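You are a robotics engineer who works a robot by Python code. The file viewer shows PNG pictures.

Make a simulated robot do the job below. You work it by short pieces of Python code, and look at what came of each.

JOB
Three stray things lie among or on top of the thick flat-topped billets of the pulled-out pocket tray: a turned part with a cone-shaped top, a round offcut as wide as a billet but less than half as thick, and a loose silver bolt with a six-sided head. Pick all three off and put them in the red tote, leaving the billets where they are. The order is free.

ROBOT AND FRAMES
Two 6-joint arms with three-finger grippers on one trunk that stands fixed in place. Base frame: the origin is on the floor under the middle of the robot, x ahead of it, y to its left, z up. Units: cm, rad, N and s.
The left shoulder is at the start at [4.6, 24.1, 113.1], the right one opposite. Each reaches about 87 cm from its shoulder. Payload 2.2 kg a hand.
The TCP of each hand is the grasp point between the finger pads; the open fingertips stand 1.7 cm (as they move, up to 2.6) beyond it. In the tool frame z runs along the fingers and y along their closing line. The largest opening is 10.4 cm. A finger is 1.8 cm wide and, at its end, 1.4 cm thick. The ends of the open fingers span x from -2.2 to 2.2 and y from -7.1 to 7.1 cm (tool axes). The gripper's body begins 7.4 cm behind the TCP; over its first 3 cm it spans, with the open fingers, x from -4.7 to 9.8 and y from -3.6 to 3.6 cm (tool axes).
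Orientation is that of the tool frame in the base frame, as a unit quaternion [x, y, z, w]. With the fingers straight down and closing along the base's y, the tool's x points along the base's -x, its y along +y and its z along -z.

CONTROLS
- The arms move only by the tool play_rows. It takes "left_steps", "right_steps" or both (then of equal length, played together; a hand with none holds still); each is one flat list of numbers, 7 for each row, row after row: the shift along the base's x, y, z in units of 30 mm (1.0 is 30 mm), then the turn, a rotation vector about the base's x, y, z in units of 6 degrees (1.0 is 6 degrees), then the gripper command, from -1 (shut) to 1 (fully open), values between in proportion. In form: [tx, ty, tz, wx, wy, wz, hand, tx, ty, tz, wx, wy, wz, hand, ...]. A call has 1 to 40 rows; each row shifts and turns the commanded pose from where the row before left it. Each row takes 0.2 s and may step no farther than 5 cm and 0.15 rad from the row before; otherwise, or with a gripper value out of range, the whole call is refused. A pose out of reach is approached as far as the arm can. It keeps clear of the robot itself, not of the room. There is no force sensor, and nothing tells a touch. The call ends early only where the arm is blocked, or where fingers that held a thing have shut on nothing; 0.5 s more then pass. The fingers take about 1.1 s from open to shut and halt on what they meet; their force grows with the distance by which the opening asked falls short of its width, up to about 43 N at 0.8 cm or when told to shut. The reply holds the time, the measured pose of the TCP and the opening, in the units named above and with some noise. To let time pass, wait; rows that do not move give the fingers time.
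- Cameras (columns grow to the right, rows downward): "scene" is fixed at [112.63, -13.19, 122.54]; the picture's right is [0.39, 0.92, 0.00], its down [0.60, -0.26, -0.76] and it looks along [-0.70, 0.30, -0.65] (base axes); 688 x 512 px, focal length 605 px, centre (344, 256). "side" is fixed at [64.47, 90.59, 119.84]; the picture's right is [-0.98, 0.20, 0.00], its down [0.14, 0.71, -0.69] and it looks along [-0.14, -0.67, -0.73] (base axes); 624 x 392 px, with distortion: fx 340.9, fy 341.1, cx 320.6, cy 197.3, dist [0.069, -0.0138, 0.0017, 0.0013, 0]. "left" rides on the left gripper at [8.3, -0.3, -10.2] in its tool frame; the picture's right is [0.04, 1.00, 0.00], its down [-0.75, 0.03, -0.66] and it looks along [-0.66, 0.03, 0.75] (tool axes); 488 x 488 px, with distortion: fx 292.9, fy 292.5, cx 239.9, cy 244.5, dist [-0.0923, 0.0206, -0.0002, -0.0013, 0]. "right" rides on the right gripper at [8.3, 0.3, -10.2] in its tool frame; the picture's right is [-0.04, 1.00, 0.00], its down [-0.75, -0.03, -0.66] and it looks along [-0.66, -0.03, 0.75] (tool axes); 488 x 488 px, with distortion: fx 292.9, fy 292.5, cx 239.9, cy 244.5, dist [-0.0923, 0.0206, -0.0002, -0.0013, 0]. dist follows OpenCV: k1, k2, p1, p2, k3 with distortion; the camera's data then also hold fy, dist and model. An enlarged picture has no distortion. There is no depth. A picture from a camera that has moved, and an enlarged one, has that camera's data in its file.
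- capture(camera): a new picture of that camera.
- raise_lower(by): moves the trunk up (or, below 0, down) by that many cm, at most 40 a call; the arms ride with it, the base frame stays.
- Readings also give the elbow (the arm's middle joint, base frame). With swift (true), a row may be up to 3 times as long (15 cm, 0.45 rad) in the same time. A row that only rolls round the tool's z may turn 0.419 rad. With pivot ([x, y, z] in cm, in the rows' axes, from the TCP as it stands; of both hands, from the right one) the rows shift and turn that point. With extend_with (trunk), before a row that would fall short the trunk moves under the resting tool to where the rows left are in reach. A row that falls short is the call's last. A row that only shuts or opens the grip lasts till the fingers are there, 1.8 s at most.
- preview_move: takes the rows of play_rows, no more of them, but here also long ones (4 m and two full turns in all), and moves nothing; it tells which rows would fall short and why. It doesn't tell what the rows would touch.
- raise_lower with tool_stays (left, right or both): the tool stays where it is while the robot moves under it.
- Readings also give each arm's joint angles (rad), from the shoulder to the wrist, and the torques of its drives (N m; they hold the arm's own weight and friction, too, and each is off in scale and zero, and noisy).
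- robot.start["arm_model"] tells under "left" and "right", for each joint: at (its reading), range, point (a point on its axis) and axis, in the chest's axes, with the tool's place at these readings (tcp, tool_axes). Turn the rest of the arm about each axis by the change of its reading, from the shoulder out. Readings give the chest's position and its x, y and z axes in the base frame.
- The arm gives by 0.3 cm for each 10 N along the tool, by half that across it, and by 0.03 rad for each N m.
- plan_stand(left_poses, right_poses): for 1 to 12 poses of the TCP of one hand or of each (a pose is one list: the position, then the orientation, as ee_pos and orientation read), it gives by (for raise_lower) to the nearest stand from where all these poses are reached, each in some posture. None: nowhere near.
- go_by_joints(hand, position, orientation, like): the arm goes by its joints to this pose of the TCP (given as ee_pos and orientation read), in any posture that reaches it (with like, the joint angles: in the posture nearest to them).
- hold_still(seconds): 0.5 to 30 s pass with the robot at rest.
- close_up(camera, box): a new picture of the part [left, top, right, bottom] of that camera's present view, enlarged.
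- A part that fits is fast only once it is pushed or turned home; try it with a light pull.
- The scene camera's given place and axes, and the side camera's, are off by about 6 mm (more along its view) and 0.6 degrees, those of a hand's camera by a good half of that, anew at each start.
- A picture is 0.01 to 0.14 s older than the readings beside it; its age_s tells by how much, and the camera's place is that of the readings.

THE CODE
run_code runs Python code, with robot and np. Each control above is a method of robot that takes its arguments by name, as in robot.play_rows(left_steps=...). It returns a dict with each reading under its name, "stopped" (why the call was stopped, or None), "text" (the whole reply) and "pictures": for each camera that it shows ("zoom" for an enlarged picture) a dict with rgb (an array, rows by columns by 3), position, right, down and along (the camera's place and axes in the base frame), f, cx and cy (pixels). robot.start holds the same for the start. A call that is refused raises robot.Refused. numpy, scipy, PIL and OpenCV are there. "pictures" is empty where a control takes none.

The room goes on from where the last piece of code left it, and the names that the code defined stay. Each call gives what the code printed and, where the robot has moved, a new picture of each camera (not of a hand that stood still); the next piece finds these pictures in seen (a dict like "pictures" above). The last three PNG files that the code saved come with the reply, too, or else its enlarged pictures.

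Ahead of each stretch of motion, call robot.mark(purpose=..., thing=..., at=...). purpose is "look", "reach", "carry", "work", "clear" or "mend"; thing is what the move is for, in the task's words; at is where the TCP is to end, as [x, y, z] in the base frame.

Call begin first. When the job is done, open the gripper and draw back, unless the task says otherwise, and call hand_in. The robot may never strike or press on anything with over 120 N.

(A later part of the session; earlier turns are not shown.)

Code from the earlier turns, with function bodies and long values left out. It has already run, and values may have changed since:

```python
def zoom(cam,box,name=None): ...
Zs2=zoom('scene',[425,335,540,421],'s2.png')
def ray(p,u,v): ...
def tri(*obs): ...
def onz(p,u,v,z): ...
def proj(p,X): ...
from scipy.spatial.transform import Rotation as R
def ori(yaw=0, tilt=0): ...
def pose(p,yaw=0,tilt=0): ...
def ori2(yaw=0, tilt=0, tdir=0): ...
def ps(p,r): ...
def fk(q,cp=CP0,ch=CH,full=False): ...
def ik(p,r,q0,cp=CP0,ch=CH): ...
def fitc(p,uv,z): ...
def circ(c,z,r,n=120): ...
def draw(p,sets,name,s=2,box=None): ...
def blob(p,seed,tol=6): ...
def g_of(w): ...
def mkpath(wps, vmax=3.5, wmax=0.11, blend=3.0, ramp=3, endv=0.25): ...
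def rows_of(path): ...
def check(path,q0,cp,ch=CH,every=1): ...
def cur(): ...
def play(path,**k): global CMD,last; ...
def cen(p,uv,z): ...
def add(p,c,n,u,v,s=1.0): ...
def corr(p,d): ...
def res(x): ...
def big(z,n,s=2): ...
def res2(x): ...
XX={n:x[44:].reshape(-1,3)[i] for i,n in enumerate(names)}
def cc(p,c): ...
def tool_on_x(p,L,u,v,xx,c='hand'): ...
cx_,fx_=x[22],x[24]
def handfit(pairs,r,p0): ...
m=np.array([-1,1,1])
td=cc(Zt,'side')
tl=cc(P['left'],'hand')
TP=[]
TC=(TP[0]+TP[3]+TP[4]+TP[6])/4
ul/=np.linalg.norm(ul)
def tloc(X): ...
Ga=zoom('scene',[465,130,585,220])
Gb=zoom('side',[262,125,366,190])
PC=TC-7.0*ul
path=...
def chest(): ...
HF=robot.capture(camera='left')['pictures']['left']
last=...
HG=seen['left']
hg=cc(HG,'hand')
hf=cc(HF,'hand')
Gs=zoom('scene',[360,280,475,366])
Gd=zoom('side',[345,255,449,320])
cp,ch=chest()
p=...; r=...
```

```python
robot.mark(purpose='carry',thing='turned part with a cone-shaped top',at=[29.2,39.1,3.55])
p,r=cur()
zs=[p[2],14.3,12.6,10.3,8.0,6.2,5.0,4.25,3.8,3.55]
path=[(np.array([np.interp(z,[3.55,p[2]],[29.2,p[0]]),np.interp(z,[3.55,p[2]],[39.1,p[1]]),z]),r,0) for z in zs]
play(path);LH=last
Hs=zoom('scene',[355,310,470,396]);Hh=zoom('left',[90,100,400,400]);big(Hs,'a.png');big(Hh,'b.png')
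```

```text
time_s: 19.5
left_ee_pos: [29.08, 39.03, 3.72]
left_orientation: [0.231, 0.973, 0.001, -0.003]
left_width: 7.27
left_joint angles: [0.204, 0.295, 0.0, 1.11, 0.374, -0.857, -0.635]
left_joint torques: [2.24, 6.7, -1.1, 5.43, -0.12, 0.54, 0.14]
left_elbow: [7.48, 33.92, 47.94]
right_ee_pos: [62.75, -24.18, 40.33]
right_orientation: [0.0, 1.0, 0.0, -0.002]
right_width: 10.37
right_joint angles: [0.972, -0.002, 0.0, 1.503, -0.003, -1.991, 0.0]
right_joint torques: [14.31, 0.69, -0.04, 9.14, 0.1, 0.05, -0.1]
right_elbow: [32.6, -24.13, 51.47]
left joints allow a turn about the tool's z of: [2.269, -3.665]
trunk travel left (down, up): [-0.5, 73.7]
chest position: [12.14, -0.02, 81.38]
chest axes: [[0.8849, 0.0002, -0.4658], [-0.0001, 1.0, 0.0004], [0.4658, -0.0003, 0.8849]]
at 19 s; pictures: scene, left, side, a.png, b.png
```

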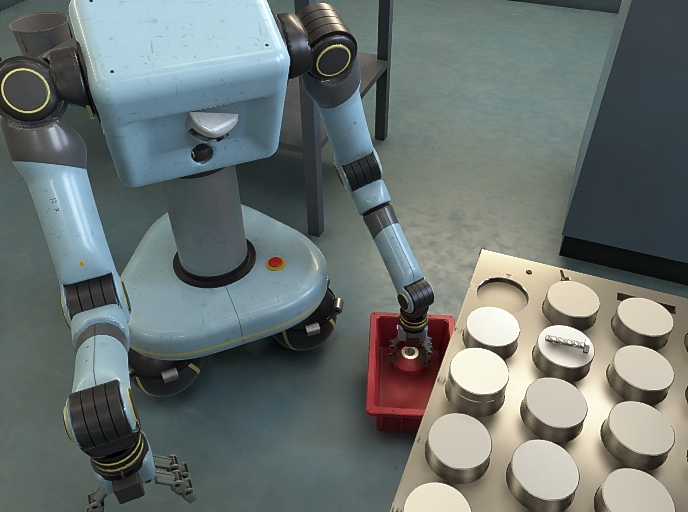

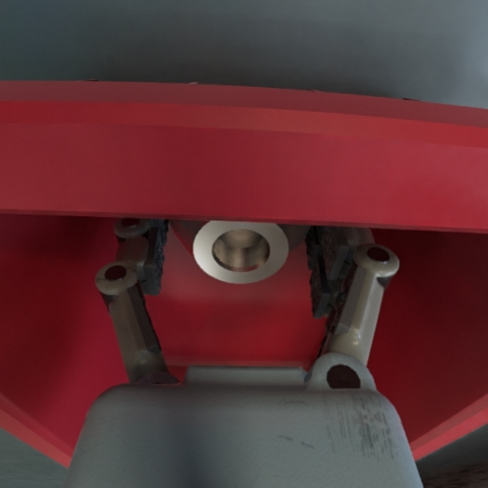

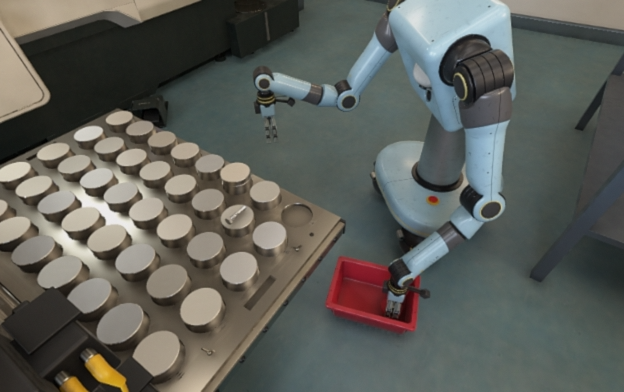

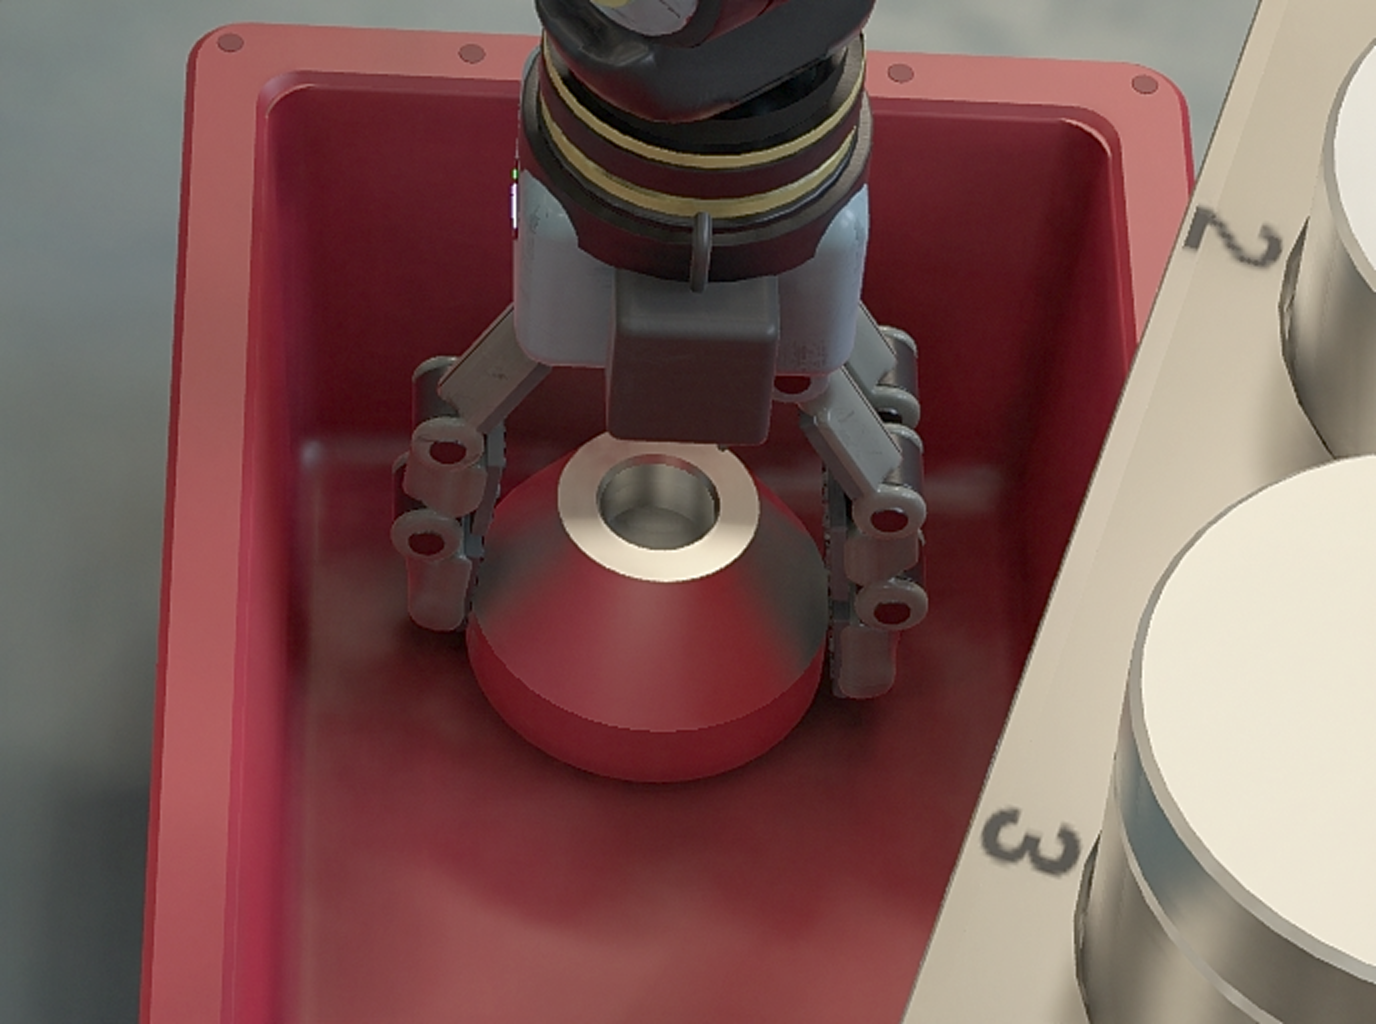

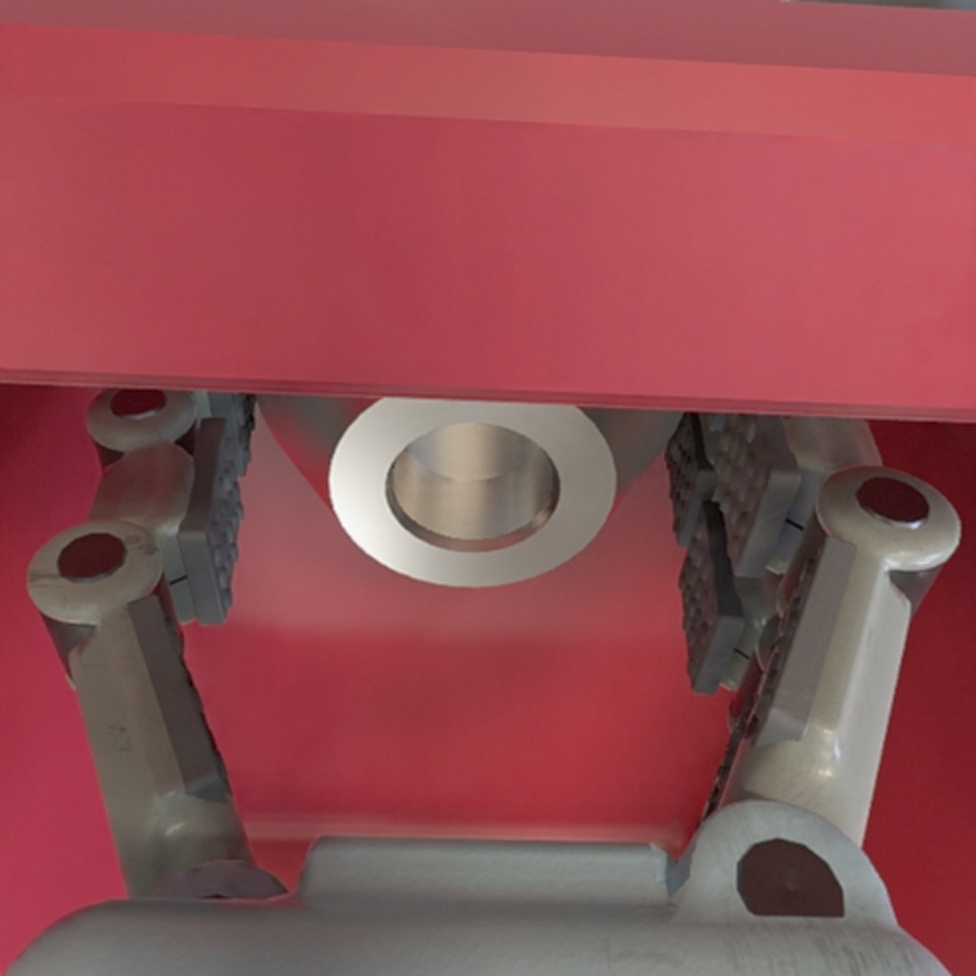

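```python
zz=[113.25,102.69,81.37];pitch=np.arcsin([0.1005,0.191,0.466])
pf=np.polyfit(zz,pitch,2);xf=np.polyfit(np.sin(pitch),[2.71,5.13,12.16],2)
def chest_at(dz):
    z=113.25+dz;a=np.polyval(pf,z);return np.array([np.polyval(xf,np.sin(a)),0,z]),R.from_euler('y',a).as_matrix()
for dz in (-14,-16,-18,-20,-22,-24,-26):
    cp,ch=chest_at(dz);print('dz',dz,cp)
    for n,b,yaw in (('off',[74.15,21.3,58.7],0),('bolt',[74.2,35.1,58.7],46)):
        s=''
        for t in (0,4,6,8,12):
            r=ori2(yaw,t,yaw);o=[]
            for up in (0,4):
                q,e=ik(np.array(b)-r.apply([0,0,2.35])+[0,0,up],r,[1.2,0.1,0,1,0.1,-1.5,0],cp,ch);o.append(f'{q[3]:.2f},{q[5]:.2f}' + ('' if e<.02 else f'!{e:.1f}'))
            s+=f' t{t}: '+' / '.join(o)
        print('  ',n,s)
```

```text
dz -14 [ 6.09  0.   99.25]
   off  t0: 0.18,-1.39!1.6 / 0.18,-1.46!0.9 t4: 0.18,-1.34!0.3 / 0.43,-1.53 t6: 0.40,-1.42 / 0.58,-1.57 t8: 0.56,-1.46 / 0.68,-1.59 t12: 0.75,-1.48 / 0.85,-1.59
   bolt  t0: 0.18,-1.38!2.4 / 0.18,-1.45!1.6 t4: 0.18,-1.34!1.3 / 0.18,-1.41!0.6 t6: 0.18,-1.32!0.8 / 0.18,-1.39!0.1 t8: 0.18,-1.30!0.3 / 0.43,-1.49 t12: 0.49,-1.40 / 0.64,-1.54
dz -16 [ 6.69  0.   97.25]
   off  t0: 0.18,-1.43!0.8 / 0.18,-1.50!0.2 t4: 0.47,-1.52 / 0.60,-1.65 t6: 0.60,-1.55 / 0.70,-1.67 t8: 0.70,-1.56 / 0.79,-1.67 t12: 0.86,-1.56 / 0.93,-1.67
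   bolt  t0: 0.18,-1.42!1.5 / 0.18,-1.49!0.9 t4: 0.18,-1.38!0.5 / 0.34,-1.53 t6: 0.27,-1.41 / 0.50,-1.59 t8: 0.47,-1.48 / 0.60,-1.61 t12: 0.66,-1.52 / 0.75,-1.63
dz -18 [ 7.31  0.   95.25]
   off  t0: 0.28,-1.53 / 0.48,-1.69 t4: 0.64,-1.64 / 0.72,-1.74 t6: 0.73,-1.65 / 0.80,-1.75 t8: 0.81,-1.65 / 0.88,-1.75 t12: 0.95,-1.64 / 1.00,-1.74
   bolt  t0: 0.18,-1.47!0.7 / 0.18,-1.54!0.2 t4: 0.42,-1.54 / 0.55,-1.67 t6: 0.55,-1.58 / 0.64,-1.69 t8: 0.64,-1.60 / 0.72,-1.70 t12: 0.78,-1.61 / 0.84,-1.70
dz -20 [ 7.96  0.   93.25]
   off  t0: 0.54,-1.69 / 0.62,-1.79 t4: 0.75,-1.73 / 0.81,-1.82 t6: 0.83,-1.73 / 0.88,-1.82 t8: 0.90,-1.73 / 0.95,-1.82 t12: 1.03,-1.71 / 1.07,-1.80
   bolt  t0: 0.31,-1.58 / 0.46,-1.71 t4: 0.60,-1.67 / 0.67,-1.76 t6: 0.68,-1.68 / 0.75,-1.77 t8: 0.76,-1.69 / 0.81,-1.78 t12: 0.87,-1.69 / 0.92,-1.78
dz -22 [ 8.62  0.   91.25]
   off  t0: 0.68,-1.79 / 0.72,-1.88 t4: 0.85,-1.81 / 0.88,-1.89 t6: 0.92,-1.81 / 0.95,-1.89 t8: 0.98,-1.80 / 1.02,-1.88 t12: 1.10,-1.78 / 1.13,-1.87
   bolt  t0: 0.54,-1.72 / 0.60,-1.82 t4: 0.72,-1.76 / 0.76,-1.84 t6: 0.79,-1.76 / 0.83,-1.85 t8: 0.85,-1.77 / 0.89,-1.85 t12: 0.95,-1.76 / 0.99,-1.84
dz -24 [ 9.31  0.   89.25]
   off  t0: 0.78,-1.88 / 0.80,-1.95 t4: 0.93,-1.88 / 0.95,-1.96 t6: 0.99,-1.88 / 1.01,-1.95 t8: 1.05,-1.87 / 1.07,-1.95 t12: 1.16,-1.85 / 1.18,-1.93
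   bolt  t0: 0.67,-1.82 / 0.70,-1.90 t4: 0.81,-1.84 / 0.84,-1.91 t6: 0.87,-1.84 / 0.90,-1.92 t8: 0.93,-1.84 / 0.95,-1.92 t12: 1.02,-1.83 / 1.05,-1.91
dz -26 [10.01  0.   87.25]
   off  t0: 0.86,-1.95 / 0.85,-2.01!0.3 t4: 1.00,-1.95 / 0.99,-2.01!0.3 t6: 1.06,-1.94 / 1.06,-2.01!0.2 t8: 1.11,-1.93 / 1.12,-2.01 t12: 1.21,-1.91 / 1.23,-1.99
   bolt  t0: 0.77,-1.90 / 0.78,-1.97 t4: 0.89,-1.91 / 0.91,-1.98 t6: 0.95,-1.91 / 0.96,-1.98 t8: 1.00,-1.91 / 1.01,-1.98 t12: 1.09,-1.89 / 1.10,-1.97
at 19 s; pictures: none, as the robot has not moved
```

```python
for n,b,yaw in (('off',[74.15,21.3,58.7],0),('bolt',[74.2,35.1,58.7],46)):
    print(n,[(t,ps(np.array(b)-ori2(yaw,t,yaw).apply([0,0,2.35]),ori2(yaw,t,yaw))['by']) for t in (0,2,4,6,8)])
robot.mark(purpose='clear',thing='turned part with a cone-shaped top',at=[29.1,39.05,13.7])
g=g_of(8.7)
last=robot.play_rows(left_steps=[0,0,0,0,0,0,g]);print(last['text'])
if last['left_width']>8.2:
    last=robot.raise_lower(by=10);print(last['text'])
```

```text
off [(0, None), (2, None), (4, 10.0), (6, 10.0), (8, 10.0)]
bolt [(0, None), (2, None), (4, None), (6, None), (8, 10.0)]
time_s: 20.0
left_ee_pos: [29.09, 38.87, 3.37]
left_orientation: [0.231, 0.973, 0.001, -0.003]
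left_width: 8.74
left_joint angles: [0.215, 0.288, 0.0, 1.086, 0.37, -0.845, -0.641]
left_joint torques: [2.03, 6.86, -0.91, 6.1, -0.12, 0.05, 0.13]
left_elbow: [7.9, 33.89, 47.99]
right_ee_pos: [62.77, -24.18, 40.37]
right_orientation: [0.0, 1.0, -0.001, -0.002]
right_width: 10.37
right_joint angles: [0.972, -0.002, 0.0, 1.504, -0.003, -1.993, 0.0]
right_joint torques: [14.35, 0.8, 0.51, 9.13, 0.08, 0.07, -0.04]
right_elbow: [32.77, -24.02, 51.61]
left joints allow a turn about the tool's z of: [2.269, -3.665]
trunk travel left (down, up): [-0.5, 73.7]
chest position: [12.18, 0.02, 81.35]
chest axes: [[0.8846, -0.0001, -0.4664], [0.0001, 1.0, -0.0001], [0.4664, 0.0, 0.8846]]
time_s: 21.8
left_ee_pos: [29.02, 39.01, 13.34]
left_orientation: [0.231, 0.973, 0.002, -0.002]
left_width: 8.74
left_joint angles: [0.161, 0.278, 0.0, 0.997, 0.36, -0.852, -0.661]
left_joint torques: [3.91, 6.96, -1.18, 6.03, -0.12, 0.09, 0.1]
left_elbow: [7.64, 33.28, 57.62]
right_ee_pos: [62.84, -24.17, 50.14]
right_orientation: [0.0, 1.0, 0.001, -0.004]
right_width: 10.37
right_joint angles: [0.922, 0.0, 0.0, 1.318, 0.002, -1.913, 0.002]
right_joint torques: [15.71, 0.95, 0.18, 9.64, 0.18, 0.01, -0.04]
right_elbow: [32.21, -24.18, 63.84]
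trunk travel left (down, up): [-10.5, 63.7]
chest position: [8.55, -0.0, 91.32]
chest axes: [[0.9456, 0.0, -0.3252], [0.0, 1.0, 0.0], [0.3252, 0.0, 0.9456]]
at 22 s; pictures: scene, right, left, side
```

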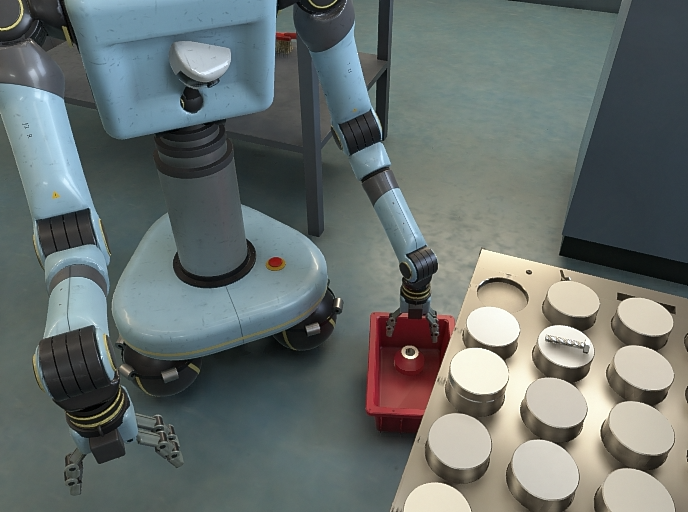

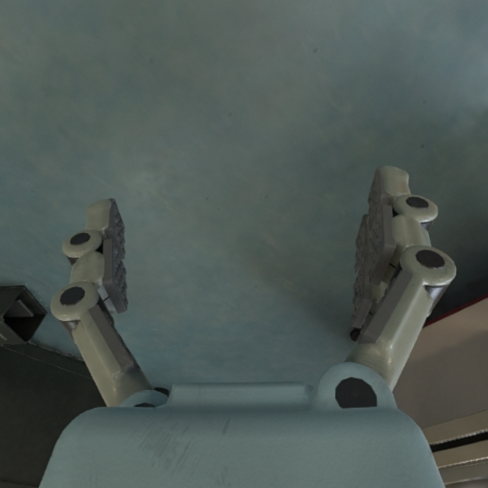

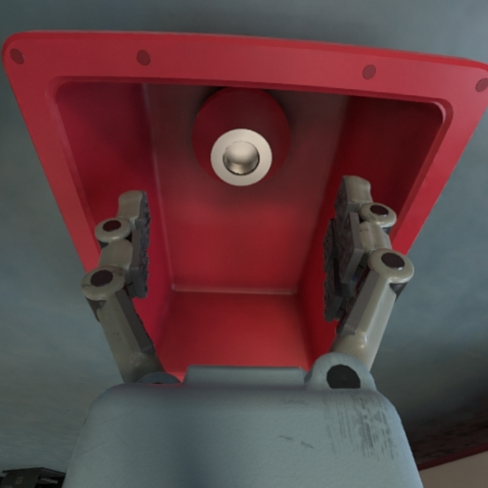

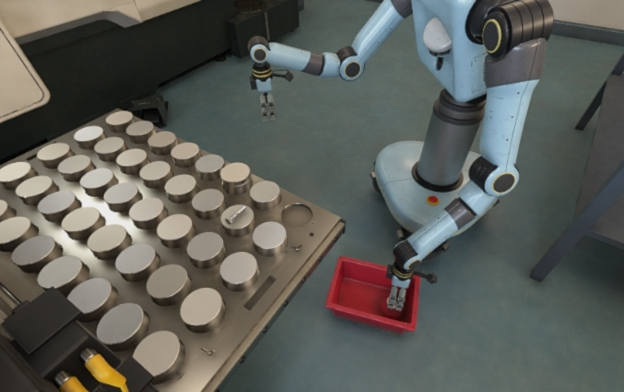

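```python
cp,ch=chest()
for y in (21,28,35):
  for z in (52,57,61,64):
    s=''
    for xx in (30,36,42,48,54,60,66,72):
        for t in range(0,50,4):
            q,e=ik(np.array([xx,y,z],float),ori2(0,t,0),[.6,0.1,0,1.5,0.1,-1.5,0],cp,ch)
            if e<.02 and q[5]>-1.96 and q[3]<2.45: break
        s+=f' {xx}:{t:2d}({q[3]:.1f})'
    print(y,z,s)
```

```text
21 52  30:48(2.5) 36:48(2.5) 42:16(2.3) 48:16(2.2) 54:12(1.9) 60: 8(1.6) 66: 0(1.2) 72: 0(0.7)
21 57  30:48(2.5) 36:48(2.5) 42:48(2.5) 48:24(2.3) 54:20(2.1) 60:16(1.8) 66: 8(1.4) 72: 0(0.8)
21 61  30:48(2.5) 36:48(2.5) 42:48(2.5) 48:28(2.4) 54:28(2.2) 60:24(1.9) 66:16(1.6) 72: 0(0.9)
21 64  30:48(2.5) 36:48(2.5) 42:48(2.5) 48:48(2.5) 54:32(2.3) 60:28(2.0) 66:20(1.7) 72: 0(0.9)
28 52  30:48(2.5) 36:48(2.5) 42:16(2.3) 48:16(2.1) 54:12(1.9) 60: 8(1.6) 66: 0(1.2) 72: 0(0.7)
28 57  30:48(2.5) 36:48(2.5) 42:20(2.4) 48:24(2.3) 54:20(2.1) 60:16(1.8) 66: 8(1.4) 72: 0(0.8)
28 61  30:48(2.5) 36:48(2.5) 42:48(2.5) 48:28(2.4) 54:28(2.2) 60:24(1.9) 66:16(1.6) 72: 0(0.9)
28 64  30:48(2.5) 36:48(2.5) 42:48(2.5) 48:48(2.5) 54:32(2.3) 60:28(2.0) 66:20(1.7) 72: 0(0.9)
35 52  30: 0(2.4) 36: 0(2.3) 42: 4(2.2) 48: 8(2.0) 54: 8(1.8) 60: 4(1.5) 66: 0(1.1) 72: 0(0.6)
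35 57  30:48(2.5) 36: 0(2.4) 42: 8(2.3) 48:12(2.1) 54:16(2.0) 60:12(1.7) 66: 4(1.3) 72: 0(0.7)
35 61  30:48(2.5) 36: 0(2.4) 42:12(2.4) 48:16(2.2) 54:20(2.1) 60:20(1.8) 66:12(1.5) 72: 0(0.8)
35 64  30:48(2.5) 36: 0(2.4) 42:12(2.4) 48:20(2.3) 54:24(2.1) 60:24(1.9) 66:16(1.6) 72: 0(0.8)
at 22 s; pictures: none, as the robot has not moved
```

```python
ea=XX['A2']-XX['cone'];ea[2]=0;ea/=np.linalg.norm(ea);eb=np.array([-ea[1],ea[0],0]);K0=np.array([48.0,38.8,0])
def d_tray(X):
    a=(X-K0)@ea;b=(X-K0)@eb;z=X[:,2]
    def box(a0,b0,z0,z1): return np.sqrt(np.maximum(a0-a,0)**2+np.maximum(b0-b,0)**2+np.maximum(np.maximum(z0-z,z-z1),0)**2)
    do=np.hypot(np.maximum(np.linalg.norm(X[:,:2]-XX['off'][:2],axis=1)-3.8,0),np.maximum(np.abs(z-58)-1.9,0))
    return np.minimum.reduce([box(0,0,46,55.6),box(14.5,2,55,58.4),box(4,11,55,58.4)]+([do] if OFF_THERE else []))
OFF_THERE=True
def hand_pts(w,load=None):
    h=w/2+0.5
    o=[(sx*2.2,h+k,2.3,0.1) for sx in(-1,1) for k in (0,1.4)]+[(sx*.9,-h-k,2.3,0.1) for sx in(-1,1) for k in (0,1.4)]+[(0,s*(h+.6),-2,2.3) for s in(-1,1)]+[(-3,0,-9.5,2.8),(0,0,-11,4.6),(9.3,0,-11.3,2),(0,0,-21,6)]
    return np.array(o+(load or []))
def check2(path,load=None,cpch=None,q=None):
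    cp,ch=cpch or chest();q=np.array(last['left_joint angles'] if q is None else q,float)
    for i,(p,r,w) in enumerate(path):
        qn,e=ik(p,r,q,cp,ch);jp=fk(qn,cp,ch,True)[2];H=hand_pts(w if w>0 else 7,load)
        dh=(d_tray(p+r.apply(H[:,:3]))-H[:,3]).min()
        da=(d_tray(np.linspace(jp[3],jp[5],12))-6).min()
        print(i,p,qn,'err',round(e,2),'dq',round(np.abs(qn-q).max(),2),'elb',jp[3].round(0),'clear',round(dh,1),round(da,1));q=qn
    return q
rO=ori2(0,5,0);PO=np.array([74.15,21.31,58.7])-rO.apply([0,0,2.3]);print(PO)
p,r=cur()
path=mkpath([(p,r,8.7),(p+[0.5,-.3,10],ori2(-24,2,0),8.7),([40,28,46],ori2(-6,16,0),8.7),([51,23.5,61],ori2(0,31,0),8.7),([62,22,64],ori2(0,28,0),8.7),([69,21.5,64.5],ori2(0,16,0),8.7),(PO+[0,0,3.0],rO,8.7)],vmax=4,blend=2.0)
check2(path)
print(robot.preview_move(left_steps=rows_of(path+[(PO,rO,8.7)]))['text'])
```

```text
[73.95 21.31 60.99]
0 [29.02 39.01 13.34] [ 0.16  0.28  0.    0.99  0.36 -0.85 -0.66] err 0.0 dq 0.01 elb [ 8. 33. 58.] clear 16.2 16.1
1 [29.07 38.98 14.32] [ 0.13  0.29  0.    1.06  0.36 -0.88 -0.64] err 0.0 dq 0.07 elb [ 7. 34. 58.] clear 15.7 15.6
2 [29.17 38.92 16.28] [ 0.08  0.3   0.    1.18  0.36 -0.94 -0.59] err 0.0 dq 0.12 elb [ 5. 34. 58.] clear 14.9 14.8
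3 [29.32 38.83 19.21] [ 0.02  0.34  0.    1.34  0.37 -1.02 -0.53] err 0.0 dq 0.16 elb [ 3. 35. 59.] clear 13.9 13.9
4 [29.75 38.46 23.02] [-0.05  0.38  0.    1.52  0.39 -1.1  -0.44] err 0.0 dq 0.18 elb [ 1. 37. 60.] clear 13.2 13.1
5 [30.96 37.23 26.44] [-0.08  0.39  0.    1.66  0.38 -1.17 -0.34] err 0.0 dq 0.14 elb [ 0. 37. 60.] clear 12.5 12.5
6 [32.47 35.7  29.72] [-0.1   0.4   0.    1.79  0.37 -1.24 -0.24] err 0.0 dq 0.12 elb [ 0. 37. 61.] clear 11.9 12.0
7 [33.98 34.15 32.99] [-0.1   0.39  0.    1.9   0.35 -1.31 -0.16] err 0.0 dq 0.11 elb [ 0. 37. 61.] clear 11.2 11.5
8 [35.5  32.6  36.26] [-0.08  0.37  0.    2.    0.32 -1.39 -0.08] err 0.0 dq 0.1 elb [ 0. 37. 60.] clear 10.4 11.3
9 [37.01 31.05 39.54] [-0.05  0.34  0.    2.09  0.29 -1.47 -0.02] err 0.0 dq 0.09 elb [ 1. 36. 60.] clear 9.2 11.8
10 [38.53 29.51 42.81] [-0.01  0.3   0.    2.18  0.25 -1.57  0.02] err 0.0 dq 0.09 elb [ 2. 34. 59.] clear 7.7 12.9
11 [40.2  28.1  46.04] [ 0.04  0.24  0.    2.24  0.2  -1.65  0.04] err 0.0 dq 0.09 elb [ 4. 32. 58.] clear 6.5 14.5
12 [42.32 27.06 49.15] [ 0.11  0.19  0.    2.28  0.17 -1.72  0.04] err 0.0 dq 0.07 elb [ 6. 31. 57.] clear 5.6 15.9
13 [44.57 26.13 52.23] [ 0.19  0.14  0.    2.31  0.13 -1.78  0.03] err 0.0 dq 0.08 elb [ 9. 29. 57.] clear 4.7 17.5
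14 [46.83 25.21 55.31] [ 0.28  0.08  0.    2.33  0.08 -1.83  0.02] err 0.0 dq 0.09 elb [12. 27. 56.] clear 3.7 19.2
15 [49.1  24.29 58.36] [ 0.37  0.02  0.    2.33  0.02 -1.87 -0.01] err 0.0 dq 0.09 elb [15. 25. 57.] clear 3.3 20.5
16 [51.77 23.48 60.87] [ 0.47 -0.04  0.    2.29 -0.04 -1.9  -0.03] err 0.0 dq 0.1 elb [18. 23. 57.] clear 4.6 20.8
17 [55.32 22.91 62.17] [ 0.59 -0.06  0.    2.18 -0.07 -1.92 -0.04] err 0.0 dq 0.12 elb [22. 22. 58.] clear 3.2 19.9
18 [59.07 22.4  63.19] [ 0.7  -0.08  0.    2.05 -0.08 -1.92 -0.04] err 0.0 dq 0.14 elb [26. 21. 60.] clear 2.5 18.8
19 [62.77 21.97 63.97] [ 0.83 -0.08  0.    1.88 -0.08 -1.93 -0.03] err 0.0 dq 0.17 elb [29. 21. 62.] clear 2.4 17.7
20 [66.38 21.69 64.3 ] [ 0.98 -0.07  0.    1.66 -0.07 -1.95 -0.01] err 0.0 dq 0.22 elb [33. 22. 65.] clear 2.9 16.7
21 [69.7  21.48 64.37] [ 1.13 -0.06  0.    1.4  -0.06 -1.95  0.01] err 0.0 dq 0.26 elb [37. 22. 69.] clear 2.9 16.1
22 [71.86 21.39 64.2 ] [ 1.24 -0.06  0.    1.18 -0.04 -1.92  0.02] err 0.0 dq 0.22 elb [39. 22. 72.] clear 2.3 16.4
23 [73.25 21.34 64.06] [ 1.33 -0.05  0.    1.01 -0.03 -1.89  0.03] err 0.0 dq 0.17 elb [41. 22. 75.] clear 2.1 17.0
24 [73.95 21.31 63.99] [ 1.38 -0.05  0.    0.91 -0.03 -1.86  0.03] err 0.0 dq 0.1 elb [42. 22. 76.] clear 2.0 17.5
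every row is in reach
at 22 s; pictures: scene, side
```

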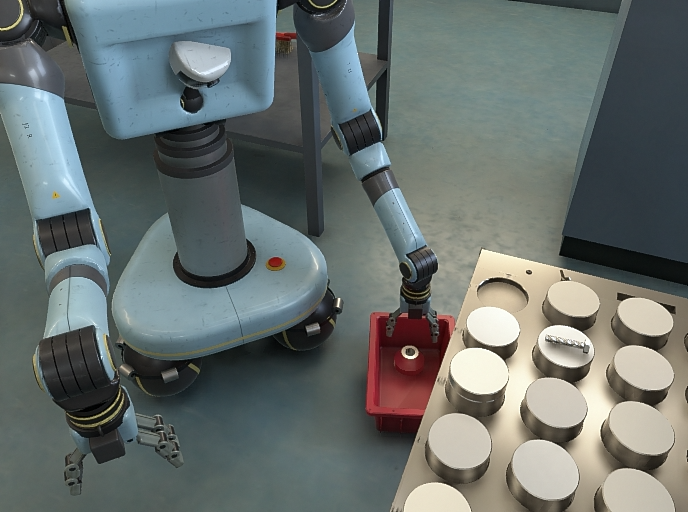

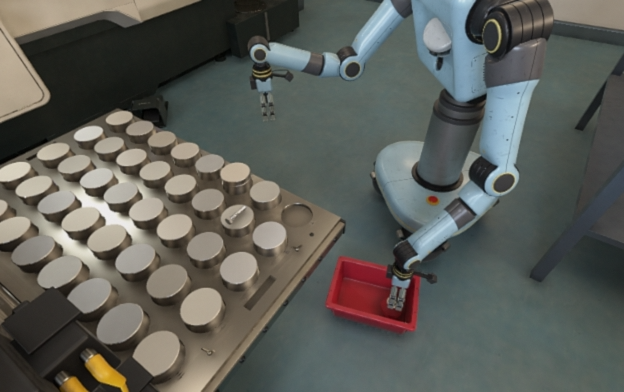

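```python
p,r=cur()
path=mkpath([(p,r,8.7),(p+[0.5,-.5,8],ori2(-24,2,0),8.7),([39,26.5,45],ori2(-6,16,0),8.7),([50.5,22.5,61.3],ori2(0,31,0),8.7),([62,21.7,64.3],ori2(0,28,0),8.7),([69,21.4,64.5],ori2(0,16,0),8.7),(PO+[0,0,2.8],rO,8.7)],vmax=4,blend=2.0)
pv=robot.preview_move(left_steps=rows_of(path))['text'];print(pv)
if pv.startswith('every row'):
    robot.mark(purpose='reach',thing='round offcut',at=[float(v) for v in PO])
    play(path);LI=last
    Is=zoom('scene',[415,290,565,420]);Id=zoom('side',[185,135,289,200]);Ih=zoom('left',[80,100,410,400])
    big(Is,'a.png');big(Id,'b.png');big(Ih,'c.png')
```

```text
every row is in reach
time_s: 27.1
left_ee_pos: [73.98, 21.23, 63.85]
left_orientation: [0.003, 0.999, -0.002, 0.044]
left_width: 8.74
left_joint angles: [1.377, -0.051, 0.0, 0.902, -0.026, -1.861, 0.026]
left_joint torques: [24.93, 0.41, -1.17, 9.27, -0.08, 0.31, 0.12]
left_elbow: [41.58, 22.37, 76.01]
right_ee_pos: [62.73, -24.17, 50.36]
right_orientation: [0.0, 1.0, 0.001, -0.003]
right_width: 10.37
right_joint angles: [0.922, 0.002, 0.0, 1.319, 0.003, -1.915, 0.002]
right_joint torques: [15.75, 1.1, -0.17, 9.6, 0.15, -0.16, -0.09]
right_elbow: [32.0, -24.01, 63.93]
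left joints allow a turn about the tool's z of: [2.967, -2.967]
trunk travel left (down, up): [-10.5, 63.7]
chest position: [8.56, -0.0, 91.33]
chest axes: [[0.9456, 0.0001, -0.3252], [0.0, 1.0, 0.0], [0.3252, 0.0, 0.9456]]
at 27 s; pictures: scene, left, side, a.png, b.png, c.png
```

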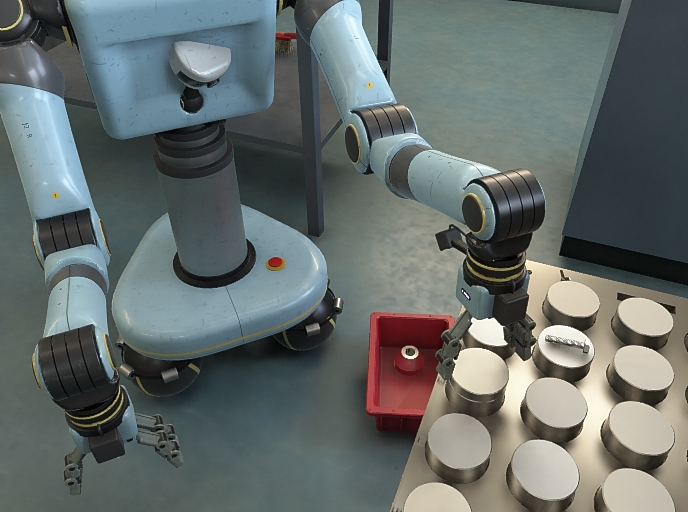

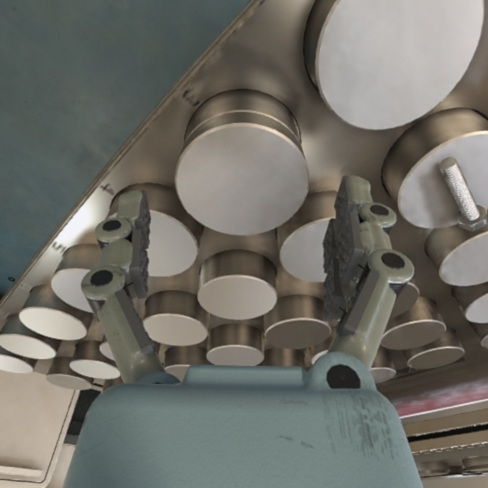

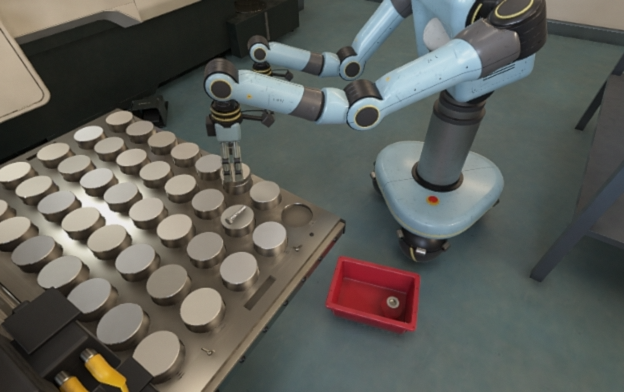

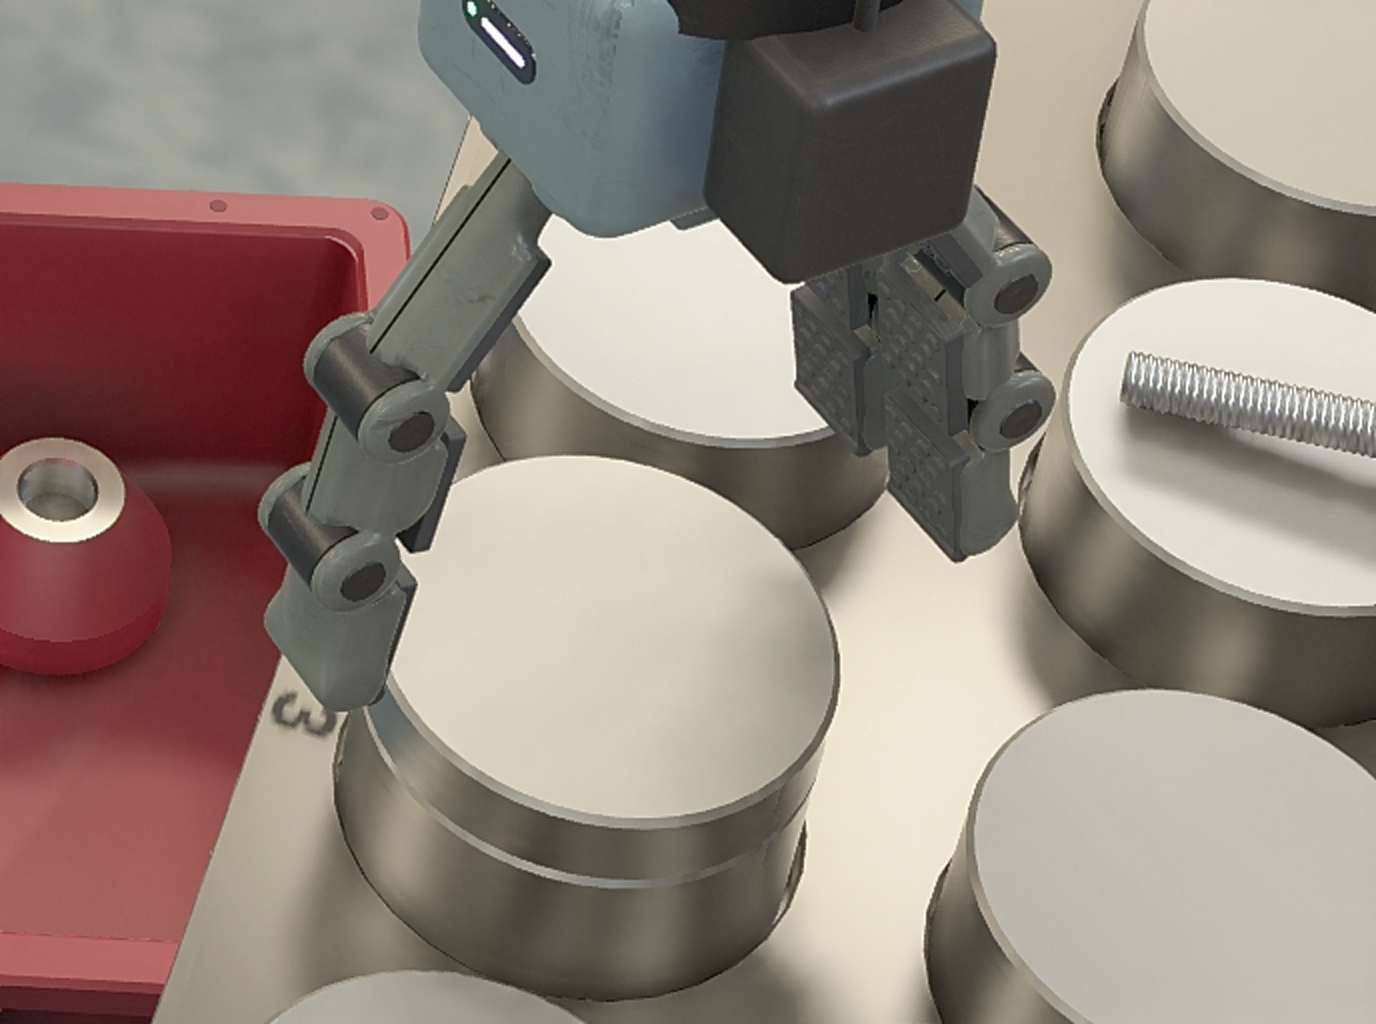

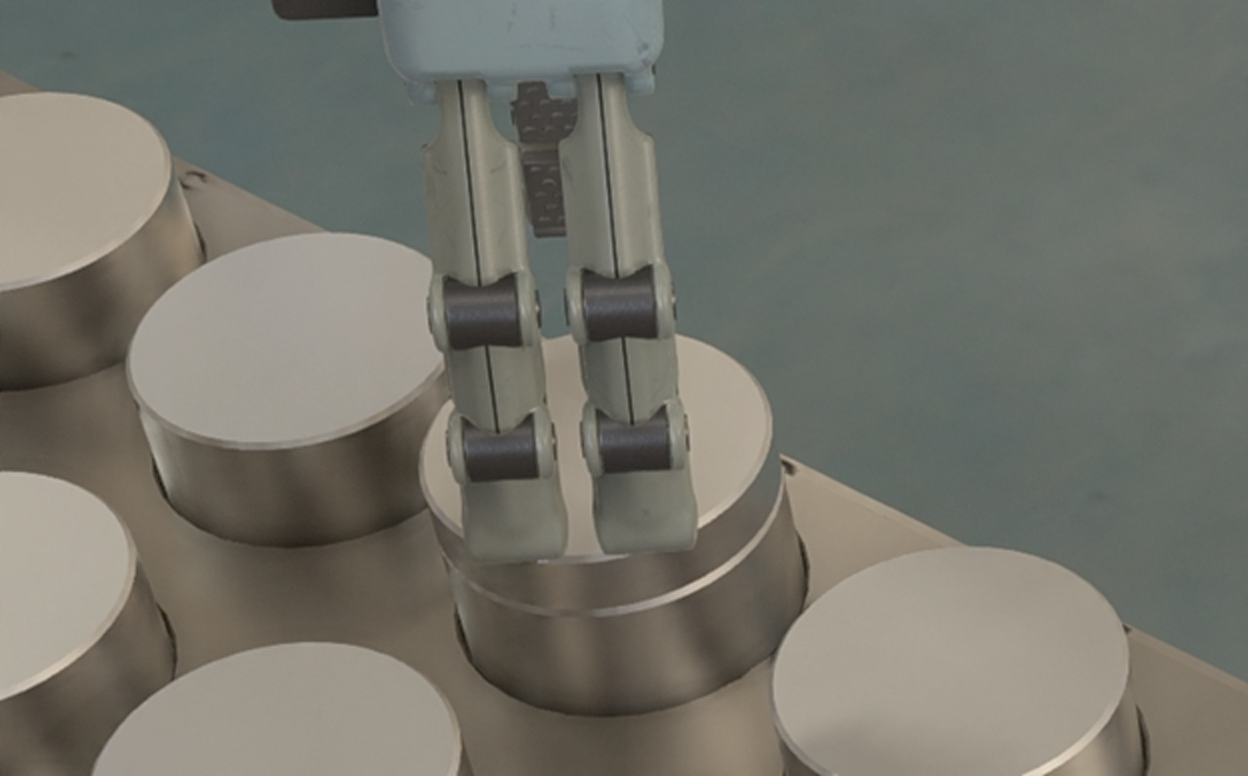

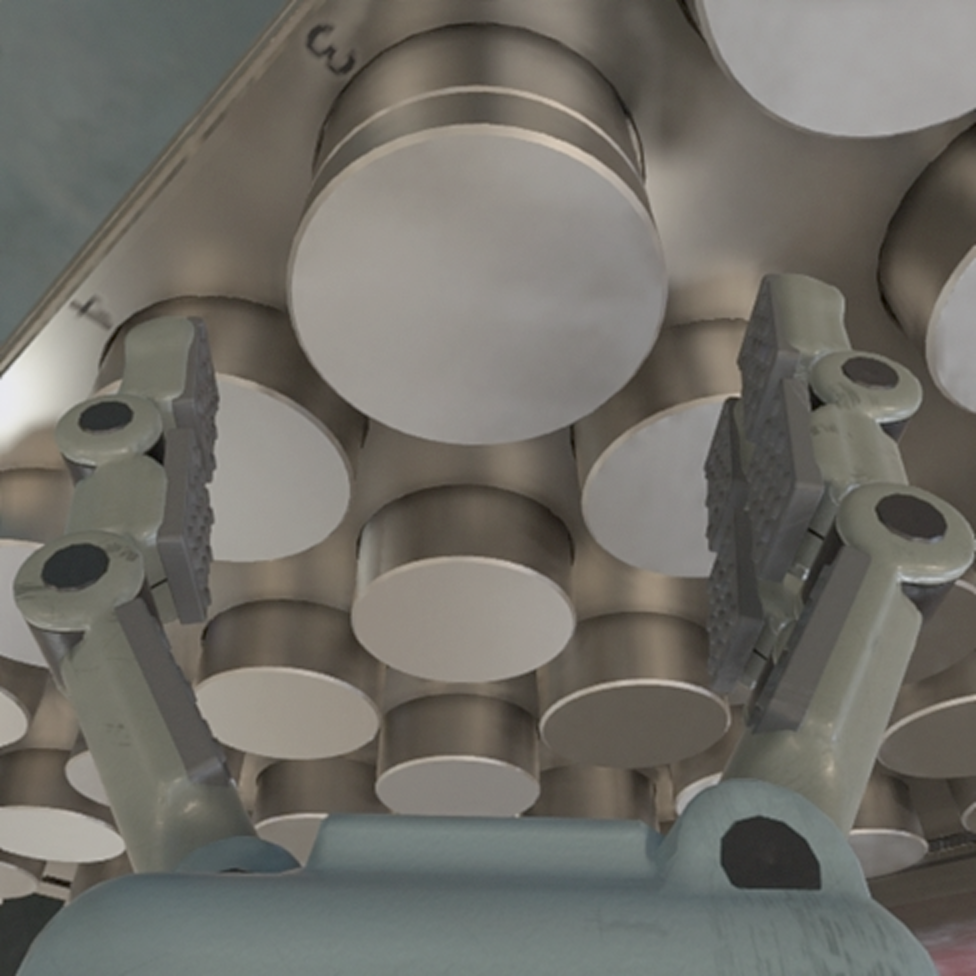

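```python
rI=R.from_quat(LI['left_orientation'])
f_=[tool_on_x(Ih,LI,u/2,v/2,xx) for u,v,xx in [(105,416,cx_),(75,566,cx_),(869,372,cx_+fx_),(910,517,cx_+fx_),(766,275,.9+fx_)]]
print(np.array(f_))
cs_=cc(Is,'scene');cd_=cc(Id,'side')
print(handfit([(cs_,f_[0]*m,363/2,582/2),(cs_,f_[1]*m,410/2,431/2),(cs_,f_[2]*m,1022/2,418/2),(cs_,f_[3]*m,1016/2,294/2),(cs_,f_[4]*m,955/2,562/2),
 (cd_,f_[3]*m,429/2,315/2),(cd_,f_[3],675/2,300/2),(cd_,f_[2]*m,447/2,449/2),(cd_,f_[2],689/2,436/2)],rI,LI['left_ee_pos']),LI['left_ee_pos'])
for z in (59.7,59.9,60.1): print(z,fitc(cc(Ih,'hand'),np.array([(291,292),(480,137),(662,292),(476,444)])/2,z))
print(fitc(cc(Zs2,'scene'),blob(Zs2,(327,214),22),59.9))
Ib=zoom('left',[368,125,488,245]);big(Ib,'a.png')
```

```text
[[ 1.04 -5.47 -0.93]
 [ 1.04 -4.84 -3.92]
 [ 2.36  5.65 -0.98]
 [ 2.36  5.03 -3.95]
 [ 2.23  5.04  2.11]]
(array([74.04, 21.13, 63.85]), array([ 0.03,  1.11,  1.1 ,  0.69, -0.19,  0.69, -0.05, -0.55,  1.36,  0.12,  0.93, -0.59,  1.  ,  0.09,  0.9 , -0.57,  0.32, -1.48])) [73.98, 21.23, 63.85]
59.7 (array([74.32, 21.38]), np.float64(3.758920439874046), np.float64(0.03040229175152742))
59.9 (array([74.18, 21.37]), np.float64(3.7054424842495477), np.float64(0.02996976000893259))
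60.1 (array([74.04, 21.37]), np.float64(3.651964528624204), np.float64(0.029537228265460236))
(array([74.14, 21.3 ]), np.float64(3.6888855522168837), np.float64(0.02313751850065149))
at 27 s; pictures: a.png
```

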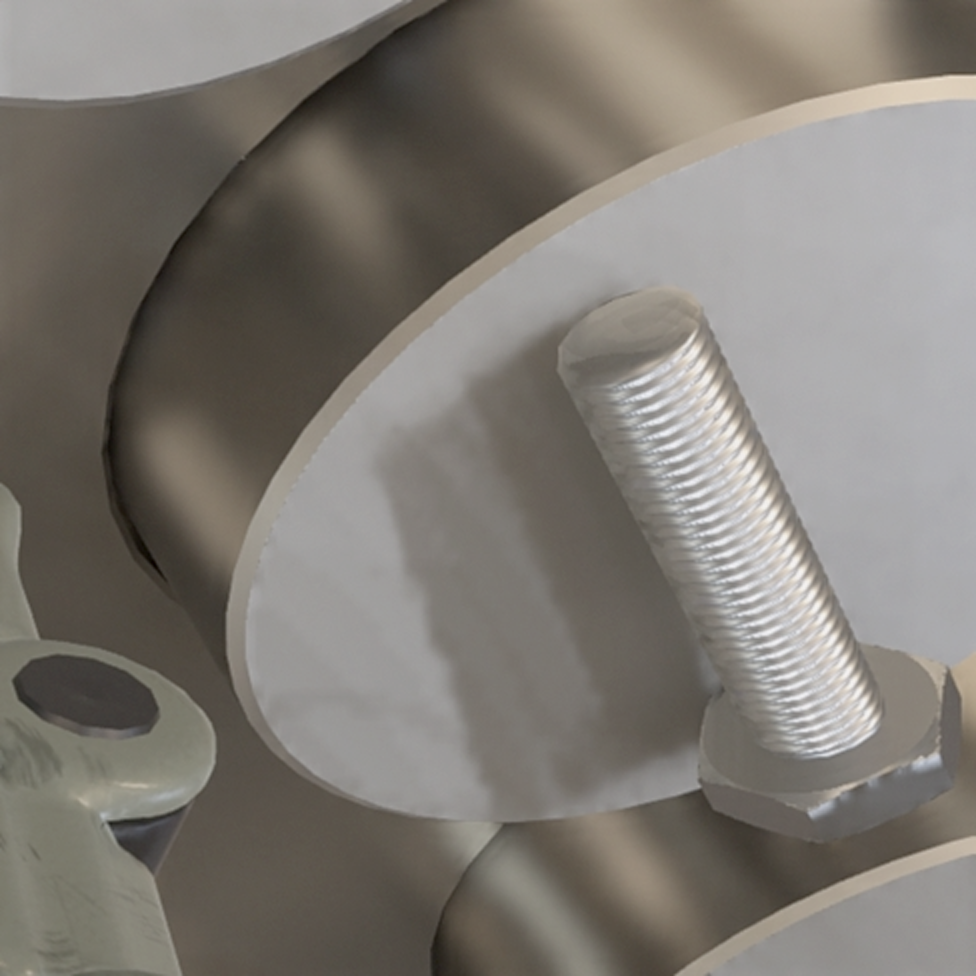

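```python
robot.mark(purpose='reach',thing='round offcut',at=[74.03,21.35,61.0])
p,r=cur();t=p+[0.03,0.17,-2.82]
path=mkpath([(p,r,8.7),(t,r,8.3)],vmax=1.3,ramp=2,endv=0.4)
play(path+[(t,r,8.3),(t,r,0)]);LJ=last
Js=zoom('scene',[420,325,540,420]);Jd=zoom('side',[185,145,289,210]);Jh=zoom('left',[80,100,410,400])
big(Js,'a.png');big(Jd,'b.png');big(Jh,'c.png')
```

```text
time_s: 29.4
left_ee_pos: [73.9, 21.48, 61.04]
left_orientation: [0.002, 0.999, -0.003, 0.044]
left_width: 7.26
left_joint angles: [1.344, -0.045, 0.0, 0.878, -0.023, -1.805, 0.028]
left_joint torques: [24.74, 0.07, -0.8, 8.44, -0.07, 0.36, 0.08]
left_elbow: [41.25, 22.56, 75.21]
right_ee_pos: [62.72, -24.18, 50.37]
right_orientation: [0.0, 1.0, 0.001, -0.003]
right_width: 10.37
right_joint angles: [0.922, 0.002, 0.0, 1.319, 0.003, -1.915, 0.002]
right_joint torques: [15.67, 0.24, -0.21, 9.71, 0.1, 0.1, -0.06]
right_elbow: [32.12, -24.11, 63.63]
left joints allow a turn about the tool's z of: [2.967, -2.967]
trunk travel left (down, up): [-10.5, 63.7]
chest position: [8.54, -0.01, 91.33]
chest axes: [[0.9457, 0.0, -0.325], [0.0, 1.0, 0.0001], [0.325, -0.0001, 0.9457]]
at 29 s; pictures: scene, left, side, a.png, b.png, c.png
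```

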